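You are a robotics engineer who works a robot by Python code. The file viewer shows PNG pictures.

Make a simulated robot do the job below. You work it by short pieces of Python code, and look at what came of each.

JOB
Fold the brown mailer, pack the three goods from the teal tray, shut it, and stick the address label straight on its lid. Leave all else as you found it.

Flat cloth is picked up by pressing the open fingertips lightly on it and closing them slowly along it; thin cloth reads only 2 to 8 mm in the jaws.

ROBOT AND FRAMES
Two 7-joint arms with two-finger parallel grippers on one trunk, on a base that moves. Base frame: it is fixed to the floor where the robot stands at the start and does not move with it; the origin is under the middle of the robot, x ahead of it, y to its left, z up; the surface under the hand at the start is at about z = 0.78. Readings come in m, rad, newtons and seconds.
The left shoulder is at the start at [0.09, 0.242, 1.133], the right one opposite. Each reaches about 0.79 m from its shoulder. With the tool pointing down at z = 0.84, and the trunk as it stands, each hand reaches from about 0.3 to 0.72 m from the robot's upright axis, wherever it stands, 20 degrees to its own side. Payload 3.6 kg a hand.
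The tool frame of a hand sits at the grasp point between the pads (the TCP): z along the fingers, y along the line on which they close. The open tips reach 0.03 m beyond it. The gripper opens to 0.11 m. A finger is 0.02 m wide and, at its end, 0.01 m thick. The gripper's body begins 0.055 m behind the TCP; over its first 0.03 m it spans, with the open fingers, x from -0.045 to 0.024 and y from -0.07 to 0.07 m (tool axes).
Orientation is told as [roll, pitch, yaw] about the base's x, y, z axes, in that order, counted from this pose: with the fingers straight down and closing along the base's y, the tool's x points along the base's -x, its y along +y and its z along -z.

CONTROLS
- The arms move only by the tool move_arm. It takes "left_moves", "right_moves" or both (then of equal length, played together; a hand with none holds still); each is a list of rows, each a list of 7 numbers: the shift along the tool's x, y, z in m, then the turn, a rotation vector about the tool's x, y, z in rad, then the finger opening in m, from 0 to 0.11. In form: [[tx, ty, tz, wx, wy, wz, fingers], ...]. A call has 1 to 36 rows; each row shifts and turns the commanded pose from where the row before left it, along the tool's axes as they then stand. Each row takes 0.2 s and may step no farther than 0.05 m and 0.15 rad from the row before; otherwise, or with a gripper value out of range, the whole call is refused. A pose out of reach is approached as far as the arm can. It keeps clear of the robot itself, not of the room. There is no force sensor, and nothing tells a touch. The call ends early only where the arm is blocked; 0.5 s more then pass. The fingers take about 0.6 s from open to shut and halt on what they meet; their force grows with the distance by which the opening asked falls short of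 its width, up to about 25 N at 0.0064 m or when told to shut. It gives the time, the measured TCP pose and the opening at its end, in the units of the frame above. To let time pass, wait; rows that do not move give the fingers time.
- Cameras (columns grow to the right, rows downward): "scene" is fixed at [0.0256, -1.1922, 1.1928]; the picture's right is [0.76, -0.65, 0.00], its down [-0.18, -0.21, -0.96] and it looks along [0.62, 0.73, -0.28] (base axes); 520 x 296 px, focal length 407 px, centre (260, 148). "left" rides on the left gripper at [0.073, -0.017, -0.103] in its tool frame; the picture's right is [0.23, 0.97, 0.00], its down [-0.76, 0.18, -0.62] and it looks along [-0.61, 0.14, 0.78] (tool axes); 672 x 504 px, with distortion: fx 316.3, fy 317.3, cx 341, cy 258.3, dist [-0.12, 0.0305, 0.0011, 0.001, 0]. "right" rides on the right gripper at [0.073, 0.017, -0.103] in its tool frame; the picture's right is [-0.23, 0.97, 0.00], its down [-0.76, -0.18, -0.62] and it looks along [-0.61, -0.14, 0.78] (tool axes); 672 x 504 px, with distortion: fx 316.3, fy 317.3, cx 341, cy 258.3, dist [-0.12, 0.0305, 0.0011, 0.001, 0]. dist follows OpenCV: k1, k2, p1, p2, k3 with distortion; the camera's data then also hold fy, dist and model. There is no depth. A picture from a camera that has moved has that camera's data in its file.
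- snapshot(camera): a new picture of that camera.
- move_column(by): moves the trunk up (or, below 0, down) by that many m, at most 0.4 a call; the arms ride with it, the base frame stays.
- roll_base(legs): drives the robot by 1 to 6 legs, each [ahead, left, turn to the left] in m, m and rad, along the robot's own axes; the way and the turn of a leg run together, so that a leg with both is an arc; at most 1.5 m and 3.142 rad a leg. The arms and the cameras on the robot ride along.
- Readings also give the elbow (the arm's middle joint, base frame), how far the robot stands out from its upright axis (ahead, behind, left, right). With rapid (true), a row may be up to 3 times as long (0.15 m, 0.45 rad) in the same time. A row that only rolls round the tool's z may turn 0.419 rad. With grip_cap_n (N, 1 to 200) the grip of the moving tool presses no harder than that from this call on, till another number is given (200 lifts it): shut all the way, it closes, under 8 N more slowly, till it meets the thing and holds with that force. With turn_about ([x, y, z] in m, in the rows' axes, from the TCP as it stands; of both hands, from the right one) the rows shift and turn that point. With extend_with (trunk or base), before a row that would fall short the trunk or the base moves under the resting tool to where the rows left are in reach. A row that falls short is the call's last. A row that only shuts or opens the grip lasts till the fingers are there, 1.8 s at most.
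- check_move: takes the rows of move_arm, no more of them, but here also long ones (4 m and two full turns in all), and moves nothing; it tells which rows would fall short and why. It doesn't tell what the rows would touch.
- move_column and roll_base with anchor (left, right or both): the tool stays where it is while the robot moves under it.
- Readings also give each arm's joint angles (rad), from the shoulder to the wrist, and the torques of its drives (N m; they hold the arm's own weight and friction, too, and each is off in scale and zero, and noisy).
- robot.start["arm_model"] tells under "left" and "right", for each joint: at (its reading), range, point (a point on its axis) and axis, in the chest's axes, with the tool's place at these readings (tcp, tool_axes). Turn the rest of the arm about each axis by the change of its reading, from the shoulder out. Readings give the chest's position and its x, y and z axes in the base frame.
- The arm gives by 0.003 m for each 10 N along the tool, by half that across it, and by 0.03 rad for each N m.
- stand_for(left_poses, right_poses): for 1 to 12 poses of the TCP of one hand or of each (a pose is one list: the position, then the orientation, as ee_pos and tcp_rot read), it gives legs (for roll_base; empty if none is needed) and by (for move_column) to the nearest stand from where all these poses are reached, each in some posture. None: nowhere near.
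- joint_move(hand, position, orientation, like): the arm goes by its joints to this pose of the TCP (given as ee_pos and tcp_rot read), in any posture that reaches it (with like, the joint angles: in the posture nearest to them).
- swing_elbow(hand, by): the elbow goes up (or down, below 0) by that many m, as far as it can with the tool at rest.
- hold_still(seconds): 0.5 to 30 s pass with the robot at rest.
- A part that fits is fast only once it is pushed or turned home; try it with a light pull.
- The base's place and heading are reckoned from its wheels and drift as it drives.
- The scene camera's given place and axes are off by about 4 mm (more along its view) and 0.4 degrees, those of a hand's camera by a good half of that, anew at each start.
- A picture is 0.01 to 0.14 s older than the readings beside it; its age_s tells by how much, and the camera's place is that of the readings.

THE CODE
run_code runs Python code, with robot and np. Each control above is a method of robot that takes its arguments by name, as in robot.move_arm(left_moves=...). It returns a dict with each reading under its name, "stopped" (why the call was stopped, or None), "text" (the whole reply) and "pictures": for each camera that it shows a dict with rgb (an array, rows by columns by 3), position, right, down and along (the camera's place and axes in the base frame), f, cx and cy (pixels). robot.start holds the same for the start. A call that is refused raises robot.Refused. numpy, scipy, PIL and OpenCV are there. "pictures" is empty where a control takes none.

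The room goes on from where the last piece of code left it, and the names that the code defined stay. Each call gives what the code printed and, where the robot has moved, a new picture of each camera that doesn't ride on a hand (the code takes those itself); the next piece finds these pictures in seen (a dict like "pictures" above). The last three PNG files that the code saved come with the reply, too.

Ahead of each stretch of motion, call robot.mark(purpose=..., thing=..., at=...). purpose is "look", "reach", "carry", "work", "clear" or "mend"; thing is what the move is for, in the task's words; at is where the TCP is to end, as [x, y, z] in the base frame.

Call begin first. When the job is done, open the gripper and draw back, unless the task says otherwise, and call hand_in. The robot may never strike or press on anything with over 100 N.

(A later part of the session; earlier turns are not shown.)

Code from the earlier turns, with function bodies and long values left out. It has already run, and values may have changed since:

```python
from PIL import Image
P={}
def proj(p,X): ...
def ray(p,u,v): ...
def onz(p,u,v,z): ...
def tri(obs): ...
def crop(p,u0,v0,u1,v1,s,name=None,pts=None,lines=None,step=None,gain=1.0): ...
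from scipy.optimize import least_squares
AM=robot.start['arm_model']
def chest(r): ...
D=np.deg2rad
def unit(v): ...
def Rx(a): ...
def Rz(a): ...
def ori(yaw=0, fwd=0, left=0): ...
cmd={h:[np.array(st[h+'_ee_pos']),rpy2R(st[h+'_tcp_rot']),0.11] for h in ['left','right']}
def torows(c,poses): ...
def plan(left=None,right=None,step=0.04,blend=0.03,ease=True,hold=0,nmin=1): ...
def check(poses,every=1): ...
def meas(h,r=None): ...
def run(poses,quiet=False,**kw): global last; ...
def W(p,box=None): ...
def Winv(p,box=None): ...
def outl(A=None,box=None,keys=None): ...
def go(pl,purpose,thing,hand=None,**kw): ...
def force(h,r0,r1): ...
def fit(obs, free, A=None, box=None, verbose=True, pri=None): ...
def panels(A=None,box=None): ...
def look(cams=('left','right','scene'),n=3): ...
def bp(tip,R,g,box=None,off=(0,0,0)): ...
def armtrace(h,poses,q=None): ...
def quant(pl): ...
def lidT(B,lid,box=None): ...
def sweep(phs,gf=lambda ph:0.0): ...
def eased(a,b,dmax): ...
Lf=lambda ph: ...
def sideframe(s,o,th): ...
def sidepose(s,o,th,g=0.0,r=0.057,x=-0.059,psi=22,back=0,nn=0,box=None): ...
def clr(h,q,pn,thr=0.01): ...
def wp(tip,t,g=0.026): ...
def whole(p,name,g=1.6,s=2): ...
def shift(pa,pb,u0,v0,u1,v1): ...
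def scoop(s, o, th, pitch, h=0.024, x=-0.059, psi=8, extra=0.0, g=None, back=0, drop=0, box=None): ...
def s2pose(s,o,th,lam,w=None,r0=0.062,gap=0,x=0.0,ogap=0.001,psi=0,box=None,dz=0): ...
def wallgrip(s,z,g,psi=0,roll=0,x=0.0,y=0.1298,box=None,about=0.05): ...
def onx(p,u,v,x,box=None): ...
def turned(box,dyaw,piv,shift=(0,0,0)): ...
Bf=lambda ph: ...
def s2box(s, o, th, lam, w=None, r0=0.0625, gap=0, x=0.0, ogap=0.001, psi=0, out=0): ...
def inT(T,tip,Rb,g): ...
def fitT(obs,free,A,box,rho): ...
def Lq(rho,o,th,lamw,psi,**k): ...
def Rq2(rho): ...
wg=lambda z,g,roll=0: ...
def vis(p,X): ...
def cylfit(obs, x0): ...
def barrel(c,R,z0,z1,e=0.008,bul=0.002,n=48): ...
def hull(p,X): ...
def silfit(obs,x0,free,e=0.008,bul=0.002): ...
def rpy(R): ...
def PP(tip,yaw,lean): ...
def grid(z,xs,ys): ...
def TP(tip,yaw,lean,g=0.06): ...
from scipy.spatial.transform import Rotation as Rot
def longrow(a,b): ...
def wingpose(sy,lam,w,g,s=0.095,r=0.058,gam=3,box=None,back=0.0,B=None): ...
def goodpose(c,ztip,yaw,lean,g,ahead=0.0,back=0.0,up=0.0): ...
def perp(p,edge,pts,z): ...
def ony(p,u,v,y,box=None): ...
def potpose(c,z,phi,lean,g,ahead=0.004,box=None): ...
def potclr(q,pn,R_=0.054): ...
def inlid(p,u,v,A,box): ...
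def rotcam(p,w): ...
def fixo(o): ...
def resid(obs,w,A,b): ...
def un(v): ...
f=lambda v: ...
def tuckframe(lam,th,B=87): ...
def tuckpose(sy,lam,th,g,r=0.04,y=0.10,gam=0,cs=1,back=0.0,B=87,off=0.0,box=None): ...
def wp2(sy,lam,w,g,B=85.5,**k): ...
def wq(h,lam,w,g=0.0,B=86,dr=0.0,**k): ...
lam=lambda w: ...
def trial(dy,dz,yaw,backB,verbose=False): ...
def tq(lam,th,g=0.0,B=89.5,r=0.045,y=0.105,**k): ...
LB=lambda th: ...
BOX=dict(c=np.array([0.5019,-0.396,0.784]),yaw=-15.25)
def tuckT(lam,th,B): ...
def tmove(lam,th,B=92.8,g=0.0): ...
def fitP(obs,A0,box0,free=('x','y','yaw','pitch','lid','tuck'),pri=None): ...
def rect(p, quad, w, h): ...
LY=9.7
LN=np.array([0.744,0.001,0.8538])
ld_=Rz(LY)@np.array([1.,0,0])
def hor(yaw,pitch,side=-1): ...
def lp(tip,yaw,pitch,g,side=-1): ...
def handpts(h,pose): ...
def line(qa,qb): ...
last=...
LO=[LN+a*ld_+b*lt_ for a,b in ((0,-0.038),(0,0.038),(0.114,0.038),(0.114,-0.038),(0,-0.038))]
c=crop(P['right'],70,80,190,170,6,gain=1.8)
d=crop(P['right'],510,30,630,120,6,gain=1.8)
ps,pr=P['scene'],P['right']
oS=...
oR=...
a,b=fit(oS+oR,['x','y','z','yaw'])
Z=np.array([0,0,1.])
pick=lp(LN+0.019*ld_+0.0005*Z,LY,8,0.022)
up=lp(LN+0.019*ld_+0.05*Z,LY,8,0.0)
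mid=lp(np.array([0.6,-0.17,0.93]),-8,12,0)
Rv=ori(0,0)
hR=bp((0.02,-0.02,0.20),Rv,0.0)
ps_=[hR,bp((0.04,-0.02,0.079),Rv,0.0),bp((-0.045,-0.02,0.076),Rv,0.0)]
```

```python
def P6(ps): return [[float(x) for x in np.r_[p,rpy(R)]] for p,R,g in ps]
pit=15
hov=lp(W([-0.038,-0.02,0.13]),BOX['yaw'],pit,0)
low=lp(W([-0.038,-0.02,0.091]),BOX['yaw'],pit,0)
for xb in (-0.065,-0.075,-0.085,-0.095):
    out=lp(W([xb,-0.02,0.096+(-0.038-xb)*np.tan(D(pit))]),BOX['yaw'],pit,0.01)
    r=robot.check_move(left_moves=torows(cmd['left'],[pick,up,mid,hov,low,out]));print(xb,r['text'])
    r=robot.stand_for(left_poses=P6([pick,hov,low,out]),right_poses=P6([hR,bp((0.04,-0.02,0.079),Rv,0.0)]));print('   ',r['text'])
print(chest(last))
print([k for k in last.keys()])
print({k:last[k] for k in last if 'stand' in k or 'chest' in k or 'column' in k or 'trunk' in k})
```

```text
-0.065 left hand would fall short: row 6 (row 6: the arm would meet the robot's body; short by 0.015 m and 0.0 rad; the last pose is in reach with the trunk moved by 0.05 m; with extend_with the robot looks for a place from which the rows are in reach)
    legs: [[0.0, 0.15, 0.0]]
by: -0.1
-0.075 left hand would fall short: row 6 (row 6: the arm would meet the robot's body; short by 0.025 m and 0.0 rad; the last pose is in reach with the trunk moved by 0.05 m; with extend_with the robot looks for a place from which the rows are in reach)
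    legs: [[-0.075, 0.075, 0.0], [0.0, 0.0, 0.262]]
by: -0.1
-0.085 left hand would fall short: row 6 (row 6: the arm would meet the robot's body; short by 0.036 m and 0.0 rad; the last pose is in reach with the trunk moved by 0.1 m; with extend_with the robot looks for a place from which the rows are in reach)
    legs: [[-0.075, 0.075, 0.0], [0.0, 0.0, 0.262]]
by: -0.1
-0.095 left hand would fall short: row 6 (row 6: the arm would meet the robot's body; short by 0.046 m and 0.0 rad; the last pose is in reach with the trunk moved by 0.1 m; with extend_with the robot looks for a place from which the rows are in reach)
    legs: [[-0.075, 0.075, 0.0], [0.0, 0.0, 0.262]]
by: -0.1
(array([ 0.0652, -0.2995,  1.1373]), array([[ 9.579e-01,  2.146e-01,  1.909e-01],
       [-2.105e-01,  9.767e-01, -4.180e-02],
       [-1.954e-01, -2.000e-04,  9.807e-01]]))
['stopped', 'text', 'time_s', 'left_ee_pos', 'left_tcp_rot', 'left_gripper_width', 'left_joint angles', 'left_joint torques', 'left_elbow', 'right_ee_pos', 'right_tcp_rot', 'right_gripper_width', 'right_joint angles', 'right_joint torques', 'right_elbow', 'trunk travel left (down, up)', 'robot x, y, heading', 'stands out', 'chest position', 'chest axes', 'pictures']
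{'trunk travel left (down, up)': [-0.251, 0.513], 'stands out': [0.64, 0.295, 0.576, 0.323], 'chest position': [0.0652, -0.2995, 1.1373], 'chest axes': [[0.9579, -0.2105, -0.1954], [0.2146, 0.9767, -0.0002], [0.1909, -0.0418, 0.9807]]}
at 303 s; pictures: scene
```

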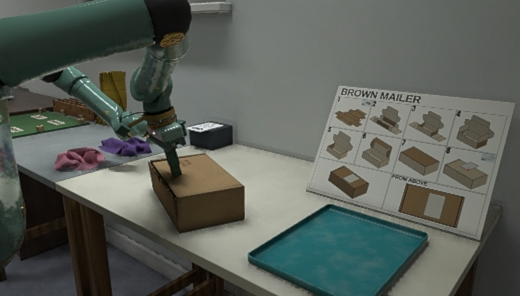

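```python
robot.mark(purpose='clear',thing='lid of the brown mailer',at=[float(x) for x in cmd['right'][0]+0.08*Z])
r=robot.move_column(by=0.08,anchor='left');last=r
print(r['text'])
for h in ('left','right'):
    p,R=meas(h);print(h,((p-cmd[h][0])*1000).round(1),np.rad2deg(Rot.from_matrix(R@cmd[h][1].T).as_rotvec()).round(2))
look()
crop(P['left'],0,0,672,504,1.3,'L.png',lines=[LO])
crop(P['right'],0,0,672,504,1.6,'R.png',lines=outl(keys=['lid']))
crop(P['scene'],135,140,255,240,7,'S.png',gain=1.6)
```

```text
time_s: 304.9
left_ee_pos: [0.6757, -0.0091, 0.8778]
left_tcp_rot: [-1.375, 0.0, 1.74]
left_gripper_width: 0.0241
left_joint angles: [1.337, 0.853, -2.082, 1.459, -0.009, -1.337, -1.983]
left_joint torques: [17.62, 3.41, 0.96, 0.22, -0.44, -0.66, -0.17]
left_elbow: [0.3573, 0.1074, 1.1224]
right_ee_pos: [0.4547, -0.3879, 0.9695]
right_tcp_rot: [0.0, -0.214, -0.127]
right_gripper_width: 0.0
right_joint angles: [1.936, 0.154, -2.042, 1.707, 1.89, -1.279, 1.824]
right_joint torques: [15.73, 1.29, 6.07, -0.87, -0.06, -0.15, 0.13]
right_elbow: [0.3026, -0.6239, 1.2756]
trunk travel left (down, up): [-0.331, 0.433]
robot x, y, heading: [-0.0058, -0.2787, -0.212]
stands out: [0.641, 0.295, 0.535, 0.326]
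chest position: [0.0398, -0.294, 1.2166]
chest axes: [[0.9693, -0.213, -0.1226], [0.2146, 0.9767, -0.0002], [0.1198, -0.0261, 0.9925]]
left [0.2 1.6 0.3] [-0.04  0.22 -0.01]
right [-0.7  1.5 79.3] [-0.03 -0.26 -0.03]
at 305 s; pictures: scene, L.png, R.png, S.png
```

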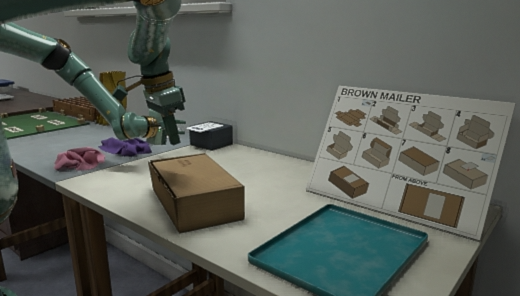

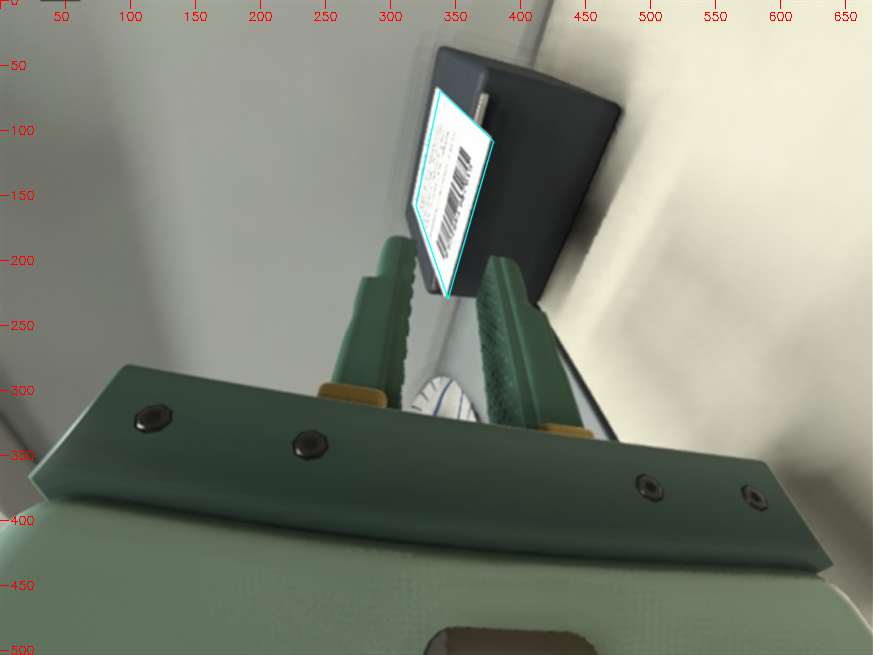

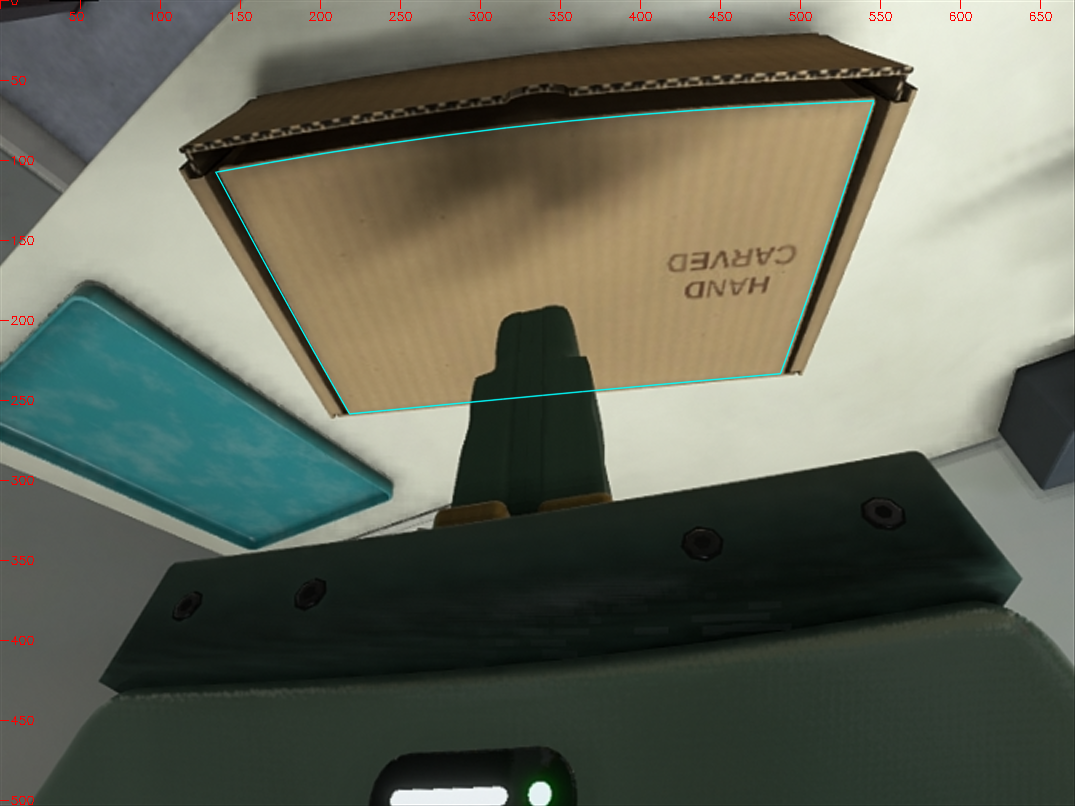

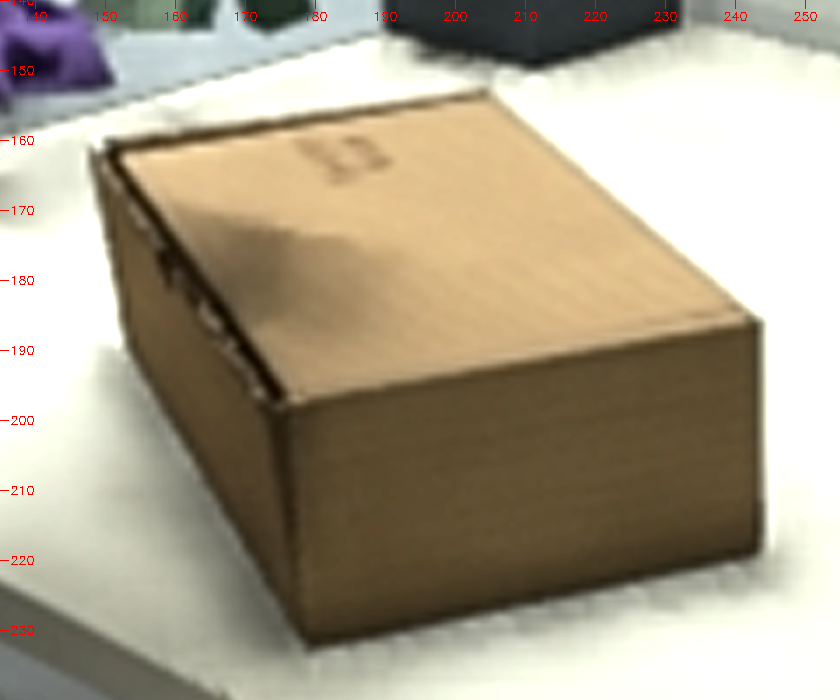

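```python
cmd['right'][0]=cmd['right'][0]+np.array([0,0,0.0795])
ok=True
for xb in (-0.07,-0.08):
    out=lp(W([xb,-0.02,0.096+(-0.038-xb)*np.tan(D(pit))]),BOX['yaw'],pit,0.01)
    r=robot.check_move(left_moves=torows(cmd['left'],[pick,up,mid,hov,low,out]));print(xb,r['text'])
    if xb==-0.07 and 'every row' not in r['text']: ok=False
armtrace('left',[pick,up,mid,hov,low,out])
print(robot.check_move(right_moves=torows(cmd['right'],[hR,bp((0.045,-0.02,0.079),Rv,0.0),bp((-0.045,-0.02,0.076),Rv,0.0)]))['text'])
if ok:
    pick=lp(LN+0.019*ld_+0.0003*Z-0.001*np.array([-ld_[1],ld_[0],0]),LY,8,0.02)
    via=lp(LN-0.012*ld_+0.005*Z-0.001*np.array([-ld_[1],ld_[0],0]),LY,8.5,0.022)
    pl=plan(left=[via,pick],step=0.016,blend=0.01)
    go(pl,'reach','address label')
    look(('left','scene'))
    crop(P['left'],220,20,500,330,3.2,'L.png',lines=[LO])
    crop(P['scene'],130,90,250,170,8,'S.png',gain=1.4)
```

```text
-0.07 every row is in reach
-0.08 every row is in reach
[ 1.28  0.68 -2.1   1.05 -0.12 -1.14 -1.88] 0.0 elb [0.37 0.06 1.1 ] wr [ 0.55 -0.03  0.88]
[ 1.4   0.78 -2.09  1.25 -0.05 -1.18 -2.  ] 0.0001 elb [0.37 0.09 1.13] wr [ 0.55 -0.03  0.93]
[ 1.39  0.84 -2.06  2.    0.06 -1.62 -2.16] 0.0001 elb [0.37 0.1  1.13] wr [ 0.39 -0.14  0.98]
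[ 1.08  0.18 -1.85  1.88  0.35 -2.16 -2.2 ] 0.0 elb [ 0.36 -0.09  1.03] wr [ 0.25 -0.35  0.97]
[ 1.05  0.16 -1.92  1.77  0.29 -2.09 -2.14] 0.0 elb [ 0.35 -0.09  1.02] wr [ 0.25 -0.35  0.93]
[ 0.97  0.18 -1.88  1.9   0.3  -2.27 -2.14] 0.0 elb [ 0.34 -0.08  1.  ] wr [ 0.21 -0.34  0.95]
every row is in reach
6 rows: every row is in reach
t 306.7
left tip(box) [0.1521 0.453  0.07  ] err mm [ 0.1  0.2 -0.1] rot [ 0.1  0.2 -0. ] w 0.0205 q [ 1.28  0.68 -2.09  1.06 -0.12 -1.14 -1.9 ] tau [19.9  3.9  0.  -1.6 -0.3 -0.6 -0.2] elb [0.38 0.06 1.1 ]
at 307 s; pictures: scene, L.png, S.png
```

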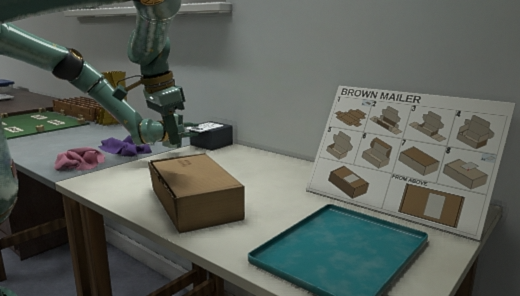

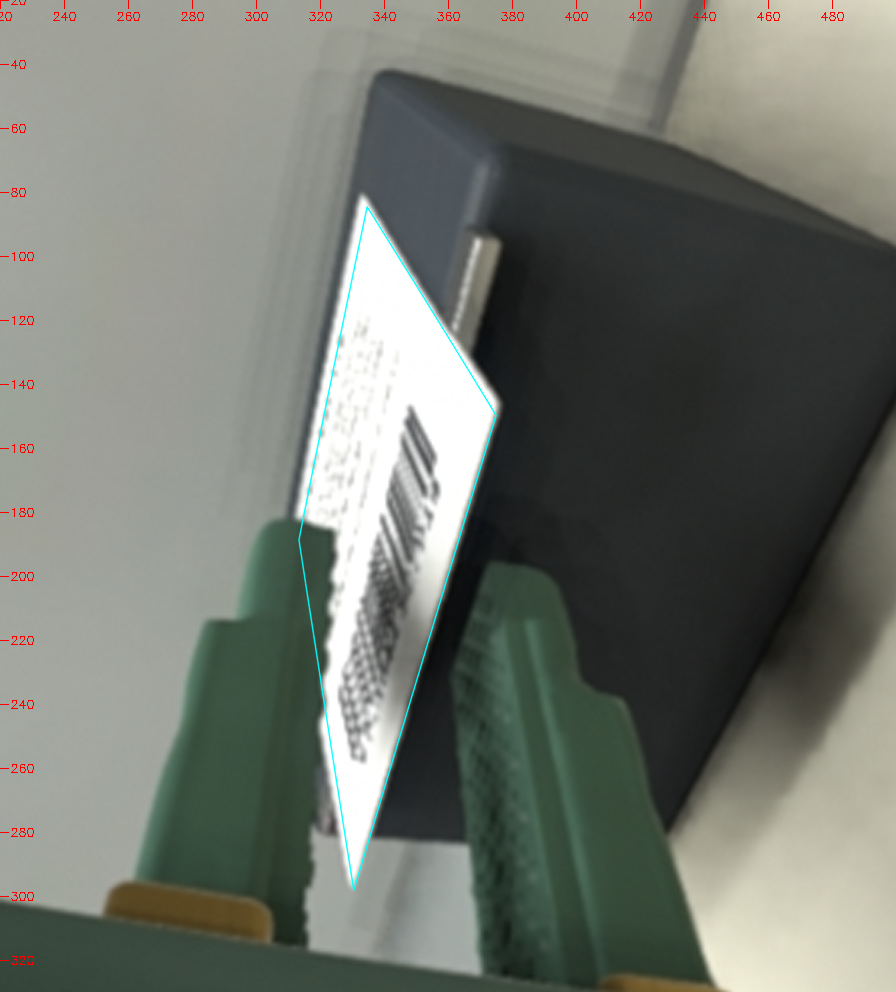

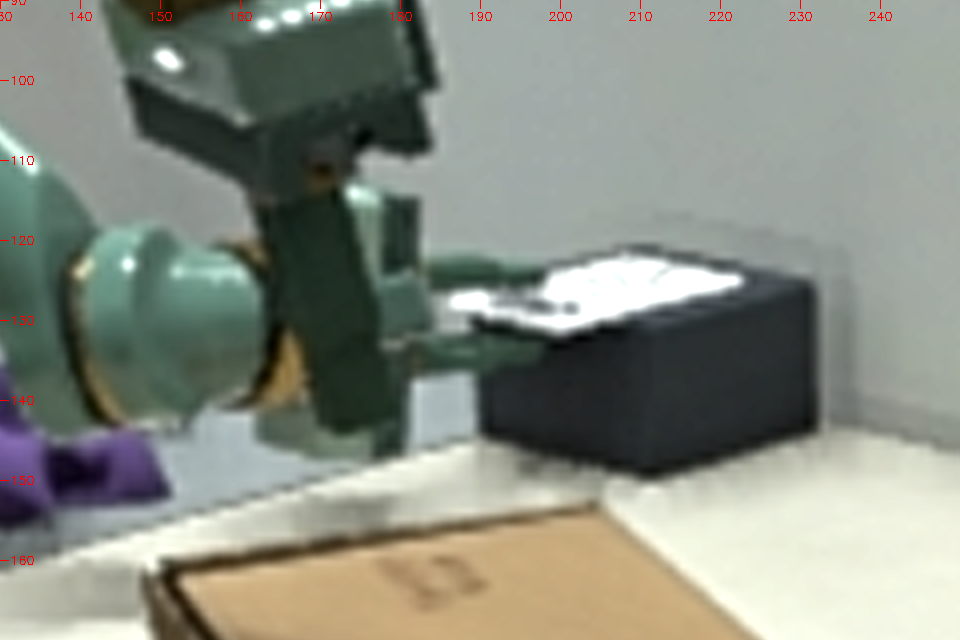

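```python
rA=last
robot.mark(purpose='reach',thing='address label',at=[float(x) for x in cmd['left'][0]])
run({'left':[(cmd['left'][0],cmd['left'][1],0.0)]})
print('F',force('left',rA,last).round(1))
look(('left','scene'))
crop(P['left'],220,20,500,330,3.2,'L.png',lines=[LO])
crop(P['scene'],130,90,250,170,8,'S.png',gain=1.4)
```

```text
t 307.3
left tip(box) [0.152  0.4527 0.0738] err mm [-0.1 -0.   3.5] rot [ 0.2 -0.4 -0.1] w 0.0001 q [ 1.28  0.68 -2.09  1.06 -0.12 -1.15 -1.89] tau [14.3  2.7 -1.  -0.6  0.3  0.3 -0.1] elb [0.37 0.06 1.1 ]
F [2.7 0.3 5.1]
at 307 s; pictures: scene, L.png, S.png
```

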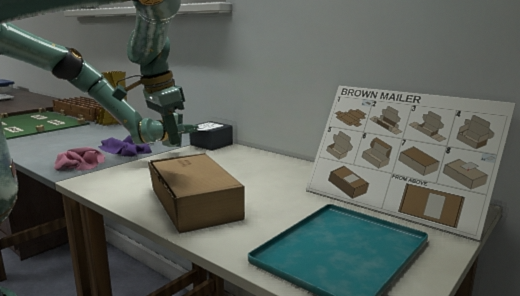

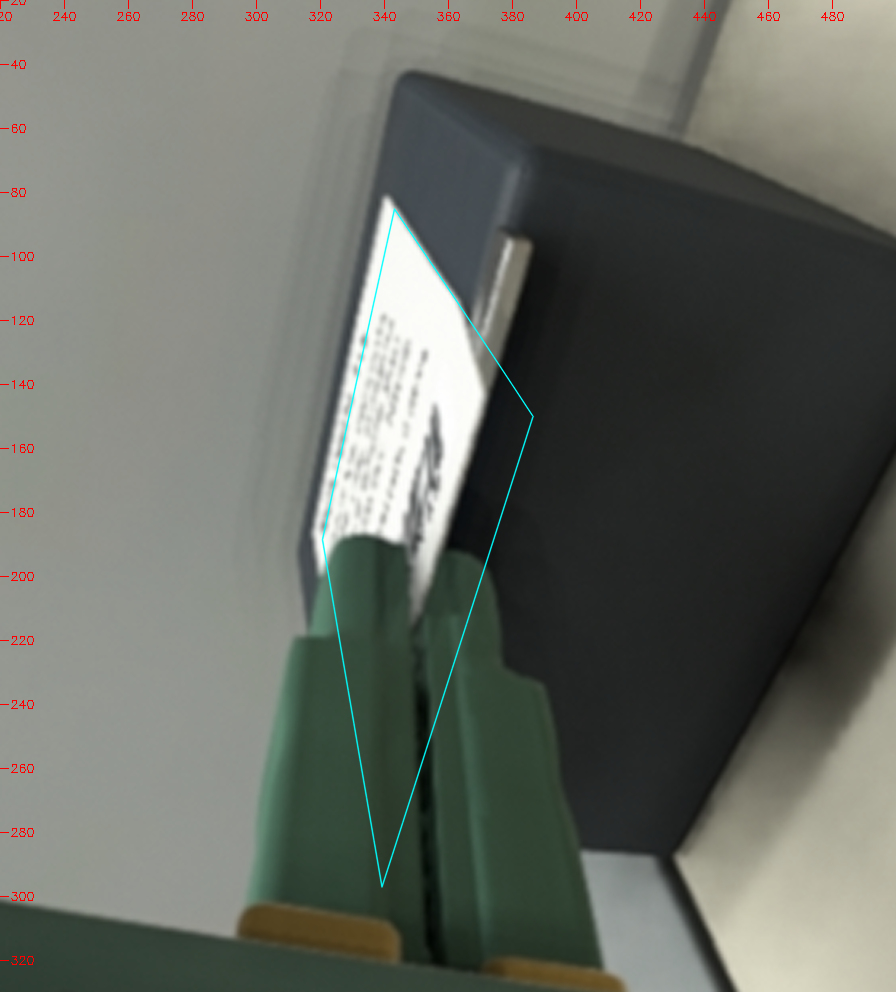

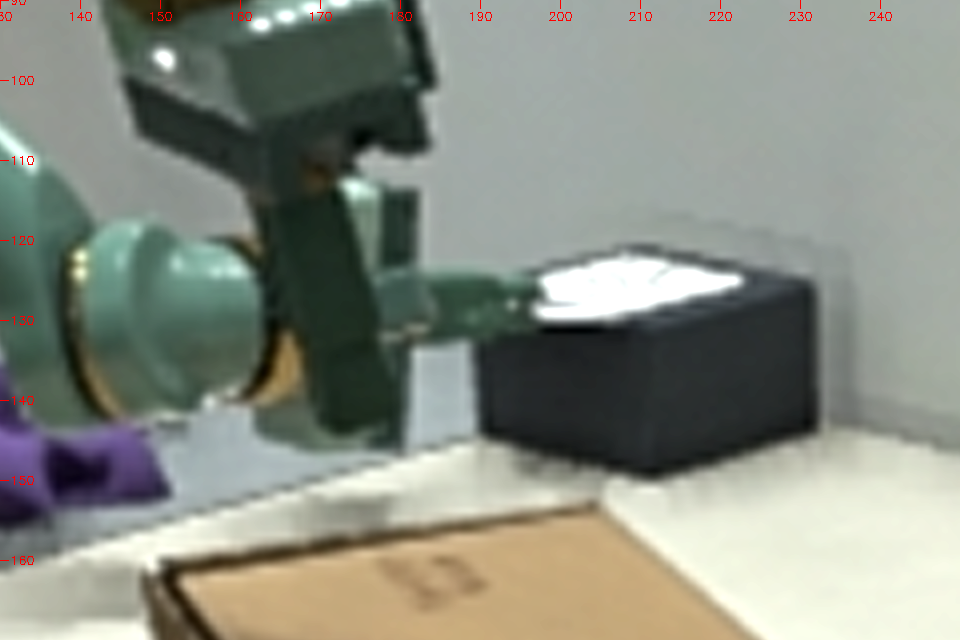

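```python
pl_=P['left']
lt=np.array([-ld_[1],ld_[0],0])
# kink and near corner on the label's right edge (plane y=-0.038)
def onplane(p,u,v,X0,n):
    d=ray(p,u,v);return p['position']+d*((X0-p['position'])@n)/(d@n)
for uv in [(341,81),(364.5,117),(372,143)]:
    X=onplane(pl_,*uv,LN-0.038*lt,lt)-LN;print(uv,'along',round(X@ld_,4),'up',round(X[2],4))
tipL=cmd['left'][0]+0.03*cmd['left'][1][:,2];print(tipL-LN)
pl=plan(left=[lp(tipL+0.016*Z+0.0015*ld_,LY,8,0.0)],step=0.006,nmin=3)
go(pl,'work','address label')
print('F',force('left',rA,last).round(1))
look(('left','scene'))
crop(P['left'],220,20,500,330,3.2,'L.png',lines=[LO])
crop(P['scene'],130,90,250,170,8,'S.png',gain=1.4)
```

```text
(341, 81) along 0.1287 up -0.0006
(364.5, 117) along 0.0409 up 0.0001
(372, 143) along 0.0047 up 0.0045
[0.01889686 0.00221559 0.0003    ]
3 rows: every row is in reach
t 308.3
left tip(box) [0.1547 0.454  0.0857] err mm [ 1.4  0.2 -0.4] rot [-0.   0.1  0.1] w 0.0001 q [ 1.31  0.71 -2.08  1.1  -0.1  -1.14 -1.93] tau [19.6  2.5  0.  -2.  -0.5 -0.6 -0.2] elb [0.37 0.07 1.11]
F [-2.1  0.9  0.5]
at 308 s; pictures: scene, L.png, S.png
```

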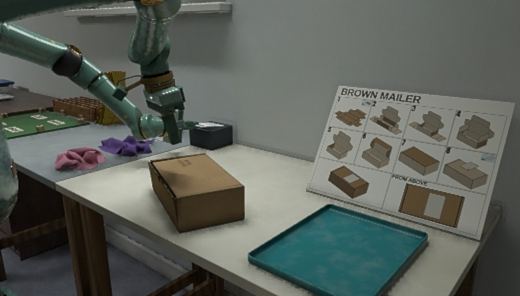

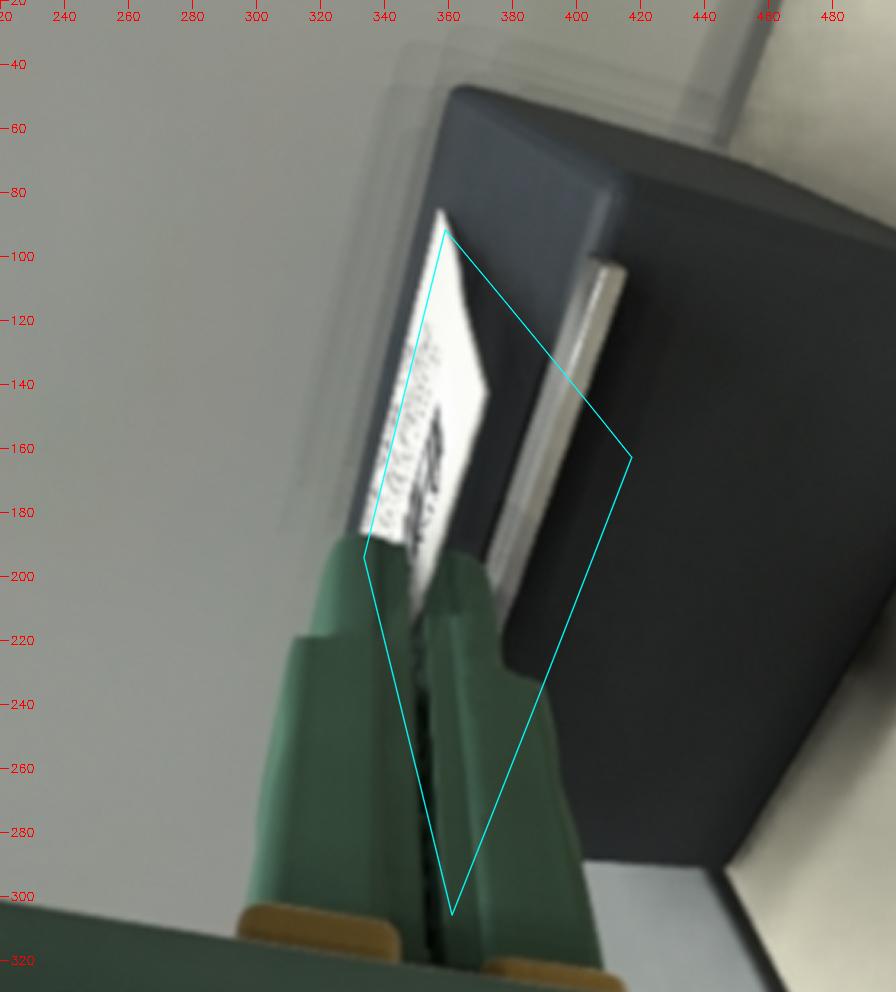

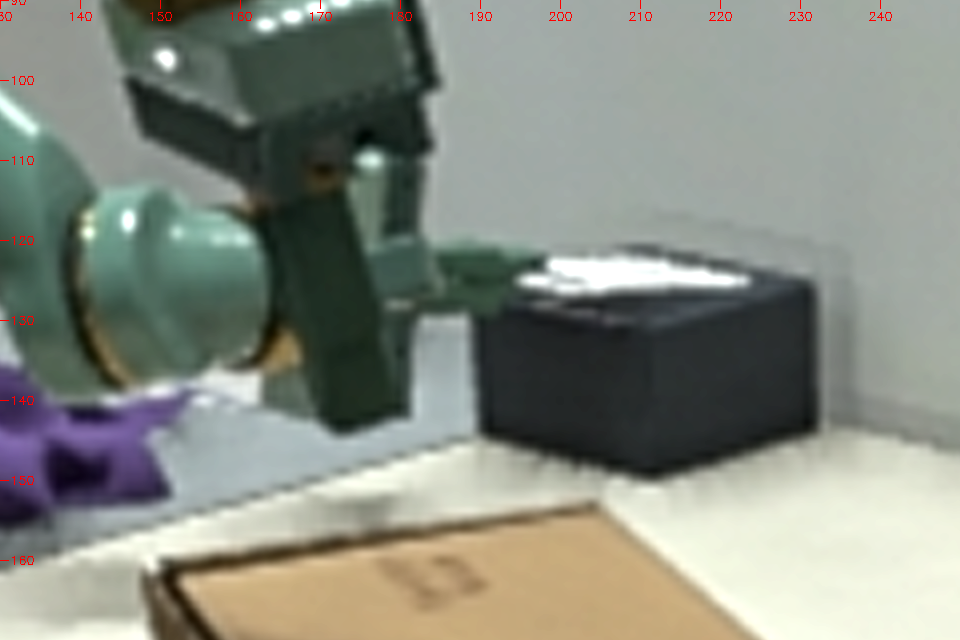

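```python
tipL=cmd['left'][0]+0.03*cmd['left'][1][:,2]
w1=lp(tipL+0.035*Z,LY,8,0.0)
w2=lp(np.array([0.70,-0.06,0.935]),3,8,0.0)
pl=plan(left=[w1,w2],step=0.025,blend=0.03)
go(pl,'carry','address label')
print('F',force('left',rA,last).round(1))
look(('left','scene','right'))
crop(P['left'],220,20,500,330,3.2,'L.png')
crop(P['scene'],130,70,250,170,8,'S.png',gain=1.2)
```

```text
7 rows: every row is in reach
t 310.1
left tip(box) [0.1085 0.3743 0.152 ] err mm [ 0.5 -1.1  1. ] rot [ 0.2  0.1 -0.2] w 0.0001 q [ 1.45  0.9  -2.07  1.66 -0.02 -1.37 -2.1 ] tau [17.2  2.2  1.4  0.7 -0.6 -0.6 -0.2] elb [0.36 0.11 1.15]
F [ 5.9  2.4 -1.9]
at 310 s; pictures: scene, L.png, S.png
```

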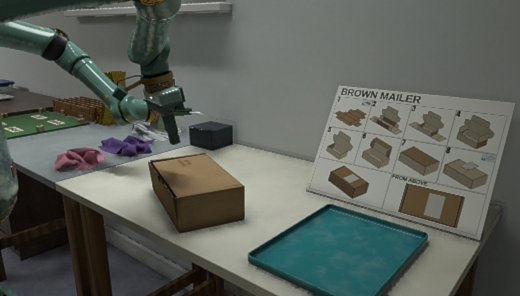

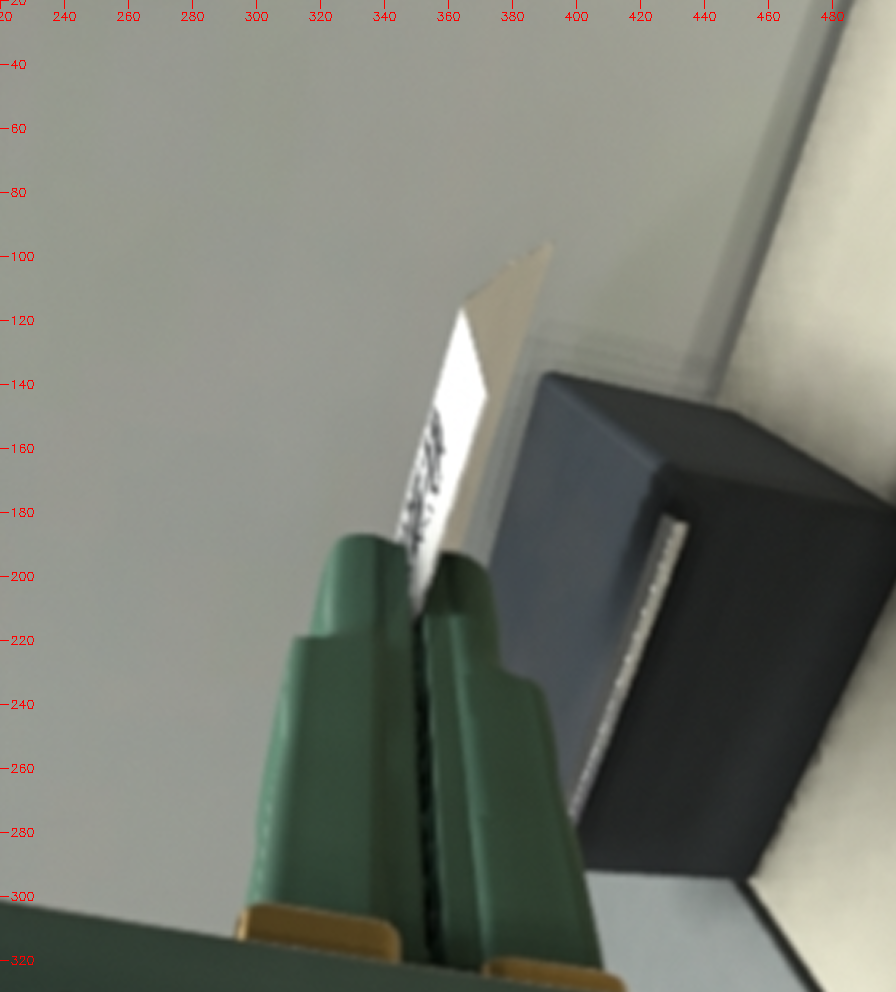

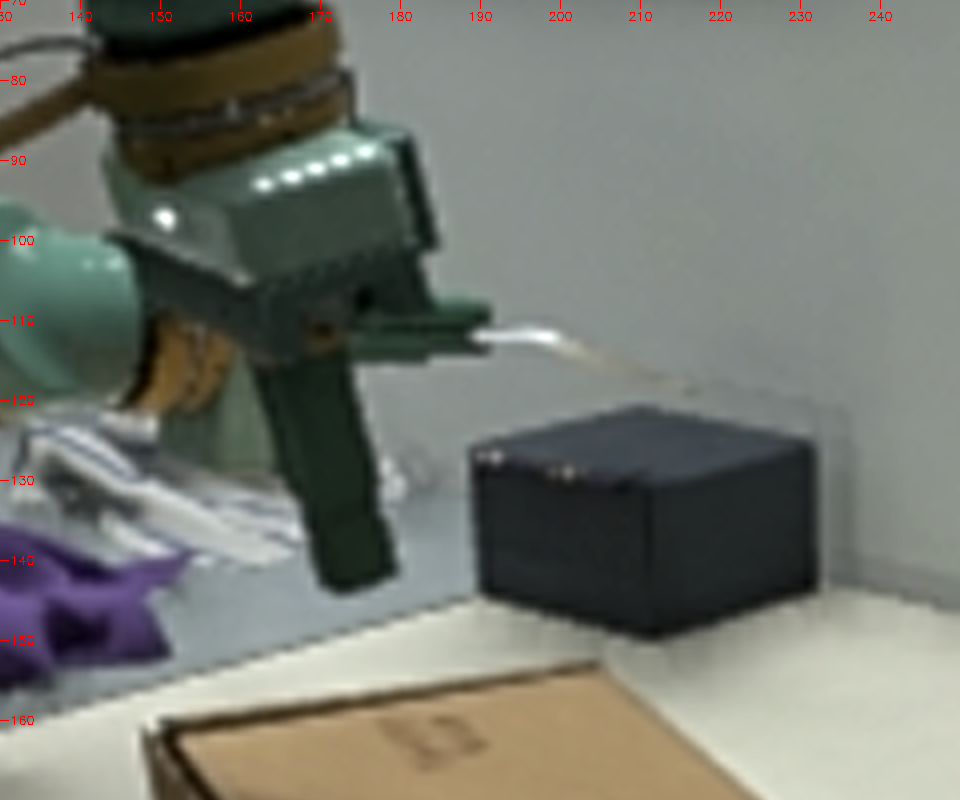

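```python
pL,RL=meas('left');tp=pL+0.03*RL[:,2];dh=unit(RL[:,2]*[1,1,0]);lt2=np.array([-dh[1],dh[0],0])
for uv in [(393,95),(364,115.5),(372,143)]:
    X=onplane(P['left'],*uv,tp-0.037*lt2,lt2)-tp;print(uv,'along',round(X@dh,4),'up',round(X[2],4))
X,e=tri([(P['left'],393,95),(P['scene'],218,118.7)]);X=X-tp;print(X@dh,X@lt2,X[2],e)
hov=lp(W([-0.040,-0.02,0.145]),BOX['yaw'],8,0.0)
v1=lp(W([0.0,0.17,0.158]),-9,8,0.0)
plL=plan(left=[v1,hov],step=0.036,blend=0.12)['left']
hR=bp((0.02,-0.02,0.195),Rv,0.0)
plR=plan(right=[hR],step=0.016)['right']
print(len(plL),len(plR))
plR=plR+[plR[-1]]*(len(plL)-len(plR))
pl={'right':plR,'left':plL}
for a_,b_ in zip(plL,plR): print(Winv(a_[0]+0.03*a_[1][:,2]).round(3),Winv(b_[0]+0.03*b_[1][:,2]).round(3))
armtrace('left',plL[::2]);r=check(pl)
```

```text
(393, 95) along 0.1 up -0.0409
(364, 115.5) along 0.0239 up -0.0039
(372, 143) along -0.0145 up 0.0011
0.0836493431645631 -0.03956169009220522 -0.03291915302228099 [array([-3.3, -0.9]), array([-0.2,  0.6])]
13 6
[0.099 0.359 0.152] [-0.031 -0.007  0.16 ]
[0.082 0.327 0.153] [-0.018 -0.01   0.169]
[0.065 0.295 0.154] [-0.006 -0.013  0.177]
[0.049 0.262 0.155] [ 0.006 -0.016  0.185]
[0.033 0.229 0.155] [ 0.015 -0.019  0.192]
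[0.019 0.196 0.155] [ 0.02  -0.02   0.195]
[0.006 0.162 0.155] [ 0.02  -0.02   0.195]
[-0.005  0.128  0.154] [ 0.02  -0.02   0.195]
[-0.015  0.093  0.152] [ 0.02  -0.02   0.195]
[-0.024  0.058  0.15 ] [ 0.02  -0.02   0.195]
[-0.031  0.023  0.148] [ 0.02  -0.02   0.195]
[-0.037 -0.006  0.146] [ 0.02  -0.02   0.195]
[-0.04  -0.02   0.145] [ 0.02  -0.02   0.195]
[ 1.44  0.9  -2.06  1.71 -0.01 -1.42 -2.09] 0.0 elb [0.36 0.12 1.15] wr [ 0.47 -0.08  0.97]
[ 1.39  0.87 -2.03  1.89  0.03 -1.61 -2.11] 0.0001 elb [0.36 0.11 1.14] wr [ 0.42 -0.12  0.97]
[ 1.32  0.79 -2.    2.01  0.08 -1.79 -2.12] 0.0001 elb [0.37 0.09 1.12] wr [ 0.37 -0.16  0.97]
[ 1.23  0.66 -1.95  2.06  0.13 -1.96 -2.13] 0.0001 elb [0.37 0.05 1.09] wr [ 0.33 -0.21  0.97]
[ 1.15  0.5  -1.9   2.04  0.18 -2.1  -2.15] 0.0001 elb [0.37 0.01 1.06] wr [ 0.29 -0.26  0.97]
[ 1.08  0.3  -1.86  1.95  0.2  -2.17 -2.18] 0.0001 elb [ 0.36 -0.05  1.03] wr [ 0.26 -0.31  0.96]
[ 1.05  0.19 -1.85  1.87  0.21 -2.2  -2.19] 0.0 elb [ 0.35 -0.09  1.02] wr [ 0.24 -0.35  0.96]
13 rows: every row is in reach
at 310 s; pictures: scene
```

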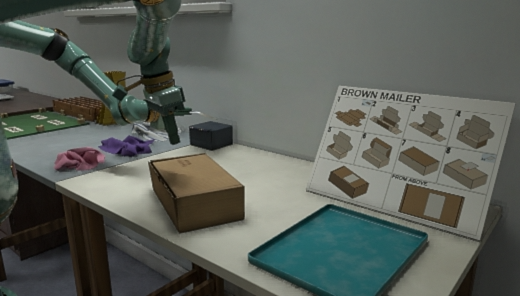

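```python
go(pl,'carry','address label',hand='left')
look()
LT=np.array([W([x,y,0.0785+0.001*x/0.075]) for x,y in [(-0.057,-0.058),(0.057,-0.058),(0.057,0.018),(-0.057,0.018),(-0.057,-0.058)]])
crop(P['left'],120,0,600,330,2.2,'L.png',lines=[LT]+outl(keys=['lid']))
crop(P['right'],100,0,600,300,2.6,'R.png',lines=outl(keys=['lid']))
crop(P['scene'],120,110,260,240,7,'S.png',gain=1.3,lines=[LT])
```

```text
13 rows: every row is in reach
t 313.1
right tip(box) [ 0.0196 -0.0209  0.1962] err mm [-0.6 -0.8  1.2] rot [-0.  -0.1 -0. ] w 0.0 q [ 1.91  0.12 -1.96  1.27  2.34 -1.54  1.56] tau [17.2  2.   5.8 -1.4  0.   0.   0.1] elb [ 0.31 -0.61  1.27]
left tip(box) [-0.0402 -0.0208  0.1449] err mm [-0.4 -0.7 -0.1] rot [0.3 0.  0. ] w 0.0001 q [ 1.03  0.18 -1.84  1.86  0.2  -2.19 -2.21] tau [14.3 -3.7  0.7  4.8 -0.8 -0.5 -0.2] elb [ 0.35 -0.09  1.02]
at 313 s; pictures: scene, L.png, R.png, S.png
```

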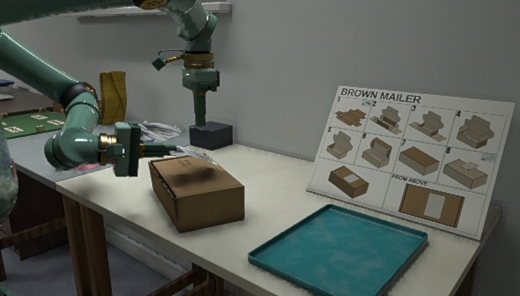

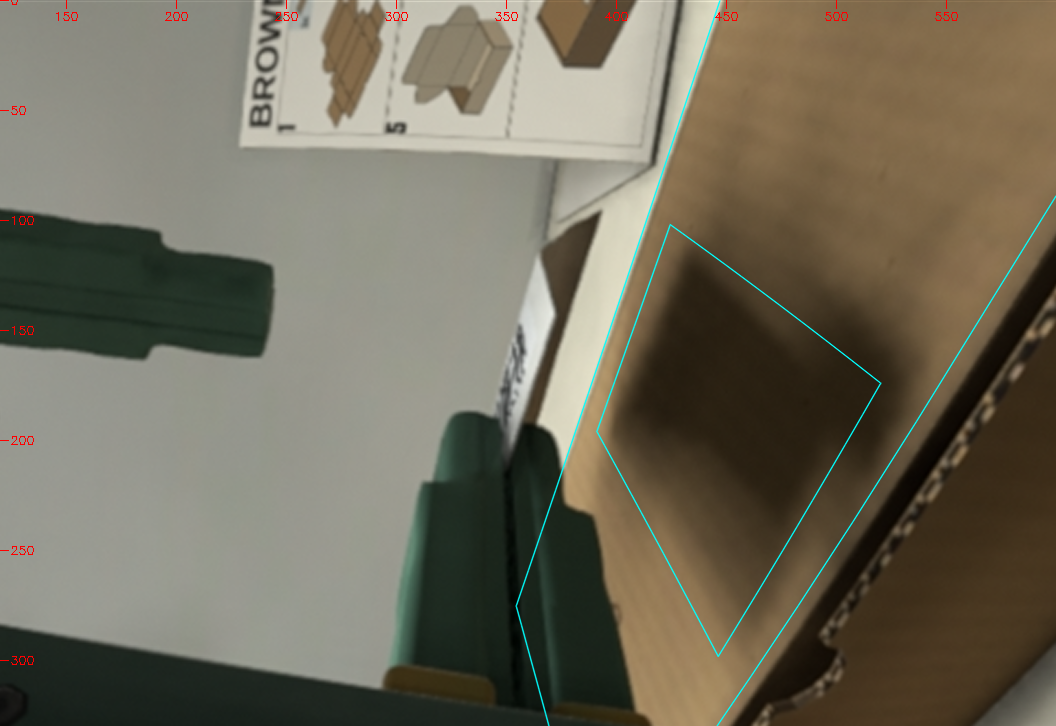

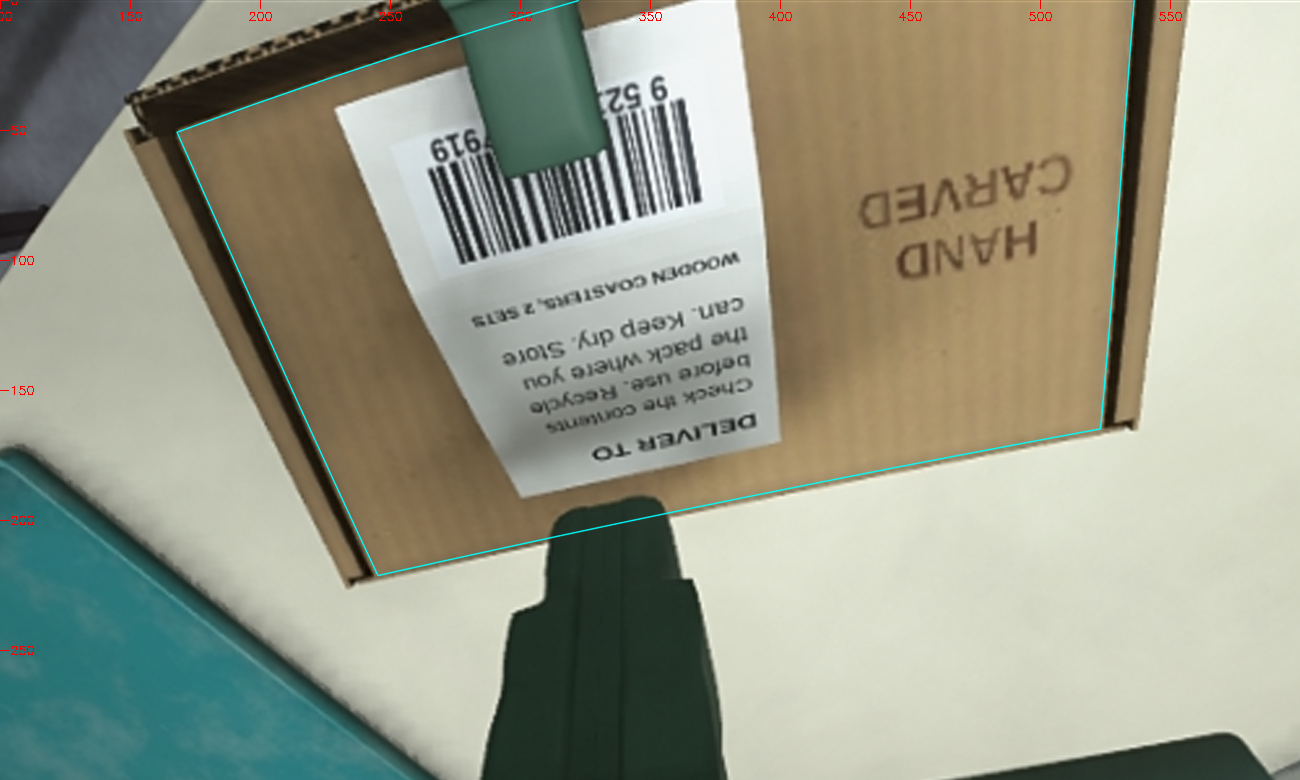

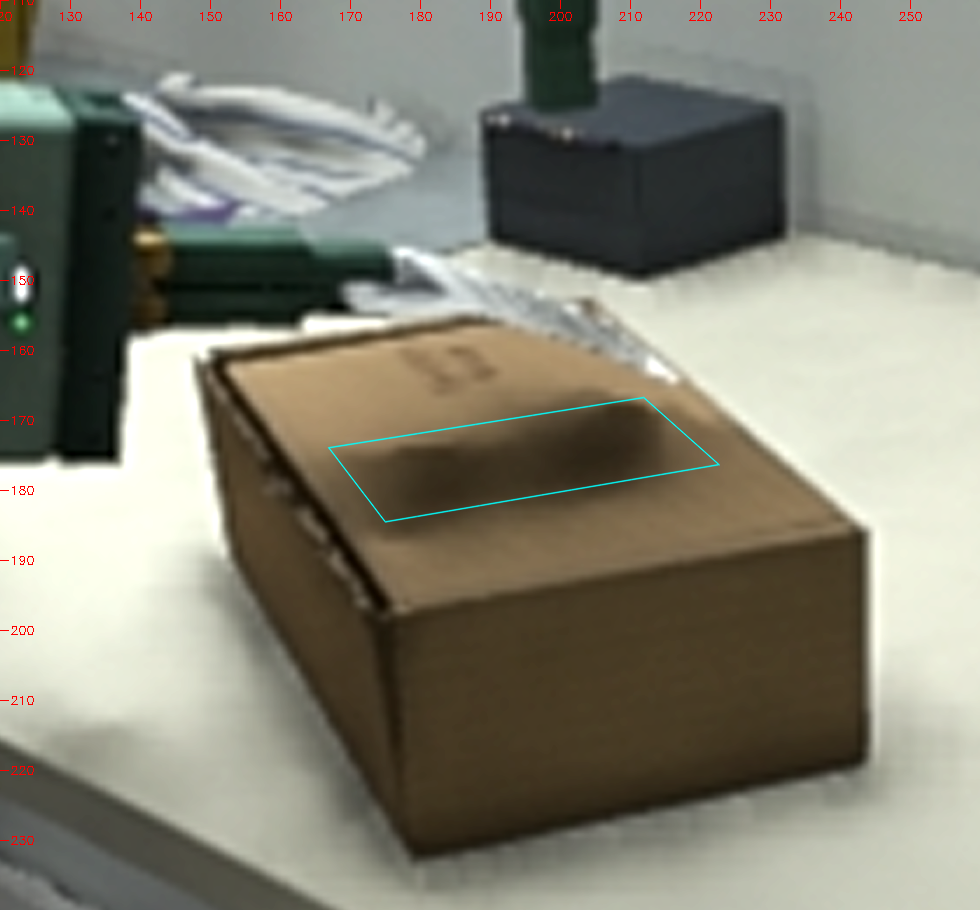

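```python
from scipy.ndimage import map_coordinates
def edgepts(p,a,b,n=25,w=4,chan=2,t0=0.08,t1=0.92,sign=0):
    im=p['rgb'][:,:,chan].astype(float);a=np.array(a,float);b=np.array(b,float);t=unit(b-a);nn=np.array([-t[1],t[0]]);out=[]
    s=np.arange(-w,w+0.01,0.25)
    for f in np.linspace(t0,t1,n):
        c=a+(b-a)*f
        pr=np.mean([map_coordinates(im,[(c[1]+k*t[1])+s*nn[1],(c[0]+k*t[0])+s*nn[0]],order=1,mode='nearest') for k in (-1,0,1)],0)
        g=np.gradient(pr);g=np.abs(g) if sign==0 else g*sign
        i=np.argmax(g);m=(np.abs(s-s[i])<=1.5)&(g>0);s0=(g[m]*s[m]).sum()/g[m].sum();out.append(c+s0*nn)
    return np.array(out)
pr=P['right']
NRc,HRc,HLc,FRc,FLc=(228.8,41.5),(258.8,112.3),(393.1,79.6),(300.4,191.5),(400.4,169.6)
E={'near':edgepts(pr,NRc,(279,26),10),'near2':edgepts(pr,(326,12),(362,1.5),8),'r1':edgepts(pr,NRc,HRc),'r2':edgepts(pr,HRc,FRc),'far':edgepts(pr,FRc,FLc),'l2':edgepts(pr,HLc,FLc),'l1':edgepts(pr,(383.5,1),HLc)}
def labpts(v,L1=0.038,L2=0.076,Wd=0.076):
    x,y,z,yaw,p1,p2,roll=v[:7]
    Rl=Rz(yaw)@Rx(roll)
    d1=np.array([np.cos(D(p1)),0,-np.sin(D(p1))]);d2=np.array([np.cos(D(p2)),0,-np.sin(D(p2))]);t=np.array([0,Wd/2,0])
    pts={'NR':-t,'NL':t,'HR':L1*d1-t,'HL':L1*d1+t,'FR':L1*d1+L2*d2-t,'FL':L1*d1+L2*d2+t}
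    return {k:W(np.array([x,y,z])+Rl@q) for k,q in pts.items()}
EDG={'near':('NR','NL'),'near2':('NR','NL'),'r1':('NR','HR'),'r2':('HR','FR'),'far':('FR','FL'),'l2':('HL','FL'),'l1':('NL','HL')}
def edres(p,A,B,uv):
    n=unit(np.cross(A-p['position'],B-p['position']));return [p['f']*(unit(ray(p,*q))@n) for q in uv]
def res(v):
    lp_=labpts(v,v[7],v[8]);r=[]
    for k,uv in E.items(): r+=list(0.3*np.array(edres(pr,lp_[EDG[k][0]],lp_[EDG[k][1]],uv)))
    r+=list(proj(pr,lp_['HR'])[0]-HRc)+list(proj(pr,lp_['HL'])[0]-HLc)
    for k,uv in (('FR',(393,95)),('HR',(364.5,115.5)),('NR',(372.3,143))): r+=list(0.3*(proj(P['left'],lp_[k])[0]-uv))
    for k,uv in (('FR',(218,164.5)),('NR',(169,152.3))): r+=list(0.7*(proj(P['scene'],lp_[k])[0]-uv))
    return np.r_[r,(v[6]-0.3)*1.0]
o=least_squares(res,[-0.059,-0.02,0.147,0,8,25,0,0.038,0.076],x_scale=[.001,.001,.001,1,1,1,1,.001,.001]);vL=o.x
print(vL.round(4),'rms',np.sqrt(np.mean(o.fun**2)).round(2),o.fun[-15:].round(1))
for k,q in labpts(vL,vL[7],vL[8]).items(): print(k,Winv(q).round(4))
# box edges in the same picture
EB={'back':edgepts(pr,(240,223),(306,209),12),'back2':edgepts(pr,(366,197.5),(530,165.5),25),'oR':edgepts(pr,(147.7,50.4),(233.8,225.8),25),'oL':edgepts(pr,(557,1),(537.3,165.4),25)}
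for k,uv in EB.items():
    X=np.array([Winv(onz(pr,*q,0.784+0.0808)) for q in uv]);
    if k.startswith('back'): print(k,np.polyfit(X[:,1],X[:,0],1),X[:,0].mean())
    else: print(k,np.rad2deg(np.polyfit(X[:,0],X[:,1],1)[0]),X[:,1].mean())
X=np.array([Winv(onz(pr,*q,0.784+0.0808)) for q in np.vstack([EB['back'],EB['back2']])]);print('back yaw',-np.rad2deg(np.polyfit(X[:,1],X[:,0],1)[0]))
lp_=labpts(vL,vL[7],vL[8])
crop(pr,200,0,440,220,4.5,'R.png',lines=[[lp_[k] for k in ('NR','HR','FR','FL','HL','NL','NR')]])
```

```text
[-6.08000e-02 -2.05000e-02  1.47900e-01 -1.60300e-01  7.84010e+00
  2.60628e+01  7.04800e-01  3.82000e-02  7.56000e-02] rms 0.32 [-0.6  0.6 -0.5 -0.1 -0.9  0.3 -1.  -0.  -1.5  0.3 -0.3  0.4  1.8  2.
  0.4]
NR [-0.0609 -0.0585  0.1474]
NL [-0.0607  0.0175  0.1484]
HR [-0.023  -0.0585  0.1422]
HL [-0.0228  0.0175  0.1431]
FR [ 0.0448 -0.0583  0.109 ]
FL [0.0451 0.0177 0.1099]
back [4.68192151e-05 7.64496845e-02] 0.07644512377352145
back2 [0.00038686 0.07652541] 0.07654854254137222
oR -0.05431042025434327 -0.13749893655848275
oL -0.04281535246466855 0.13700988389138793
back yaw -0.03508264484481836
at 313 s; pictures: R.png
```

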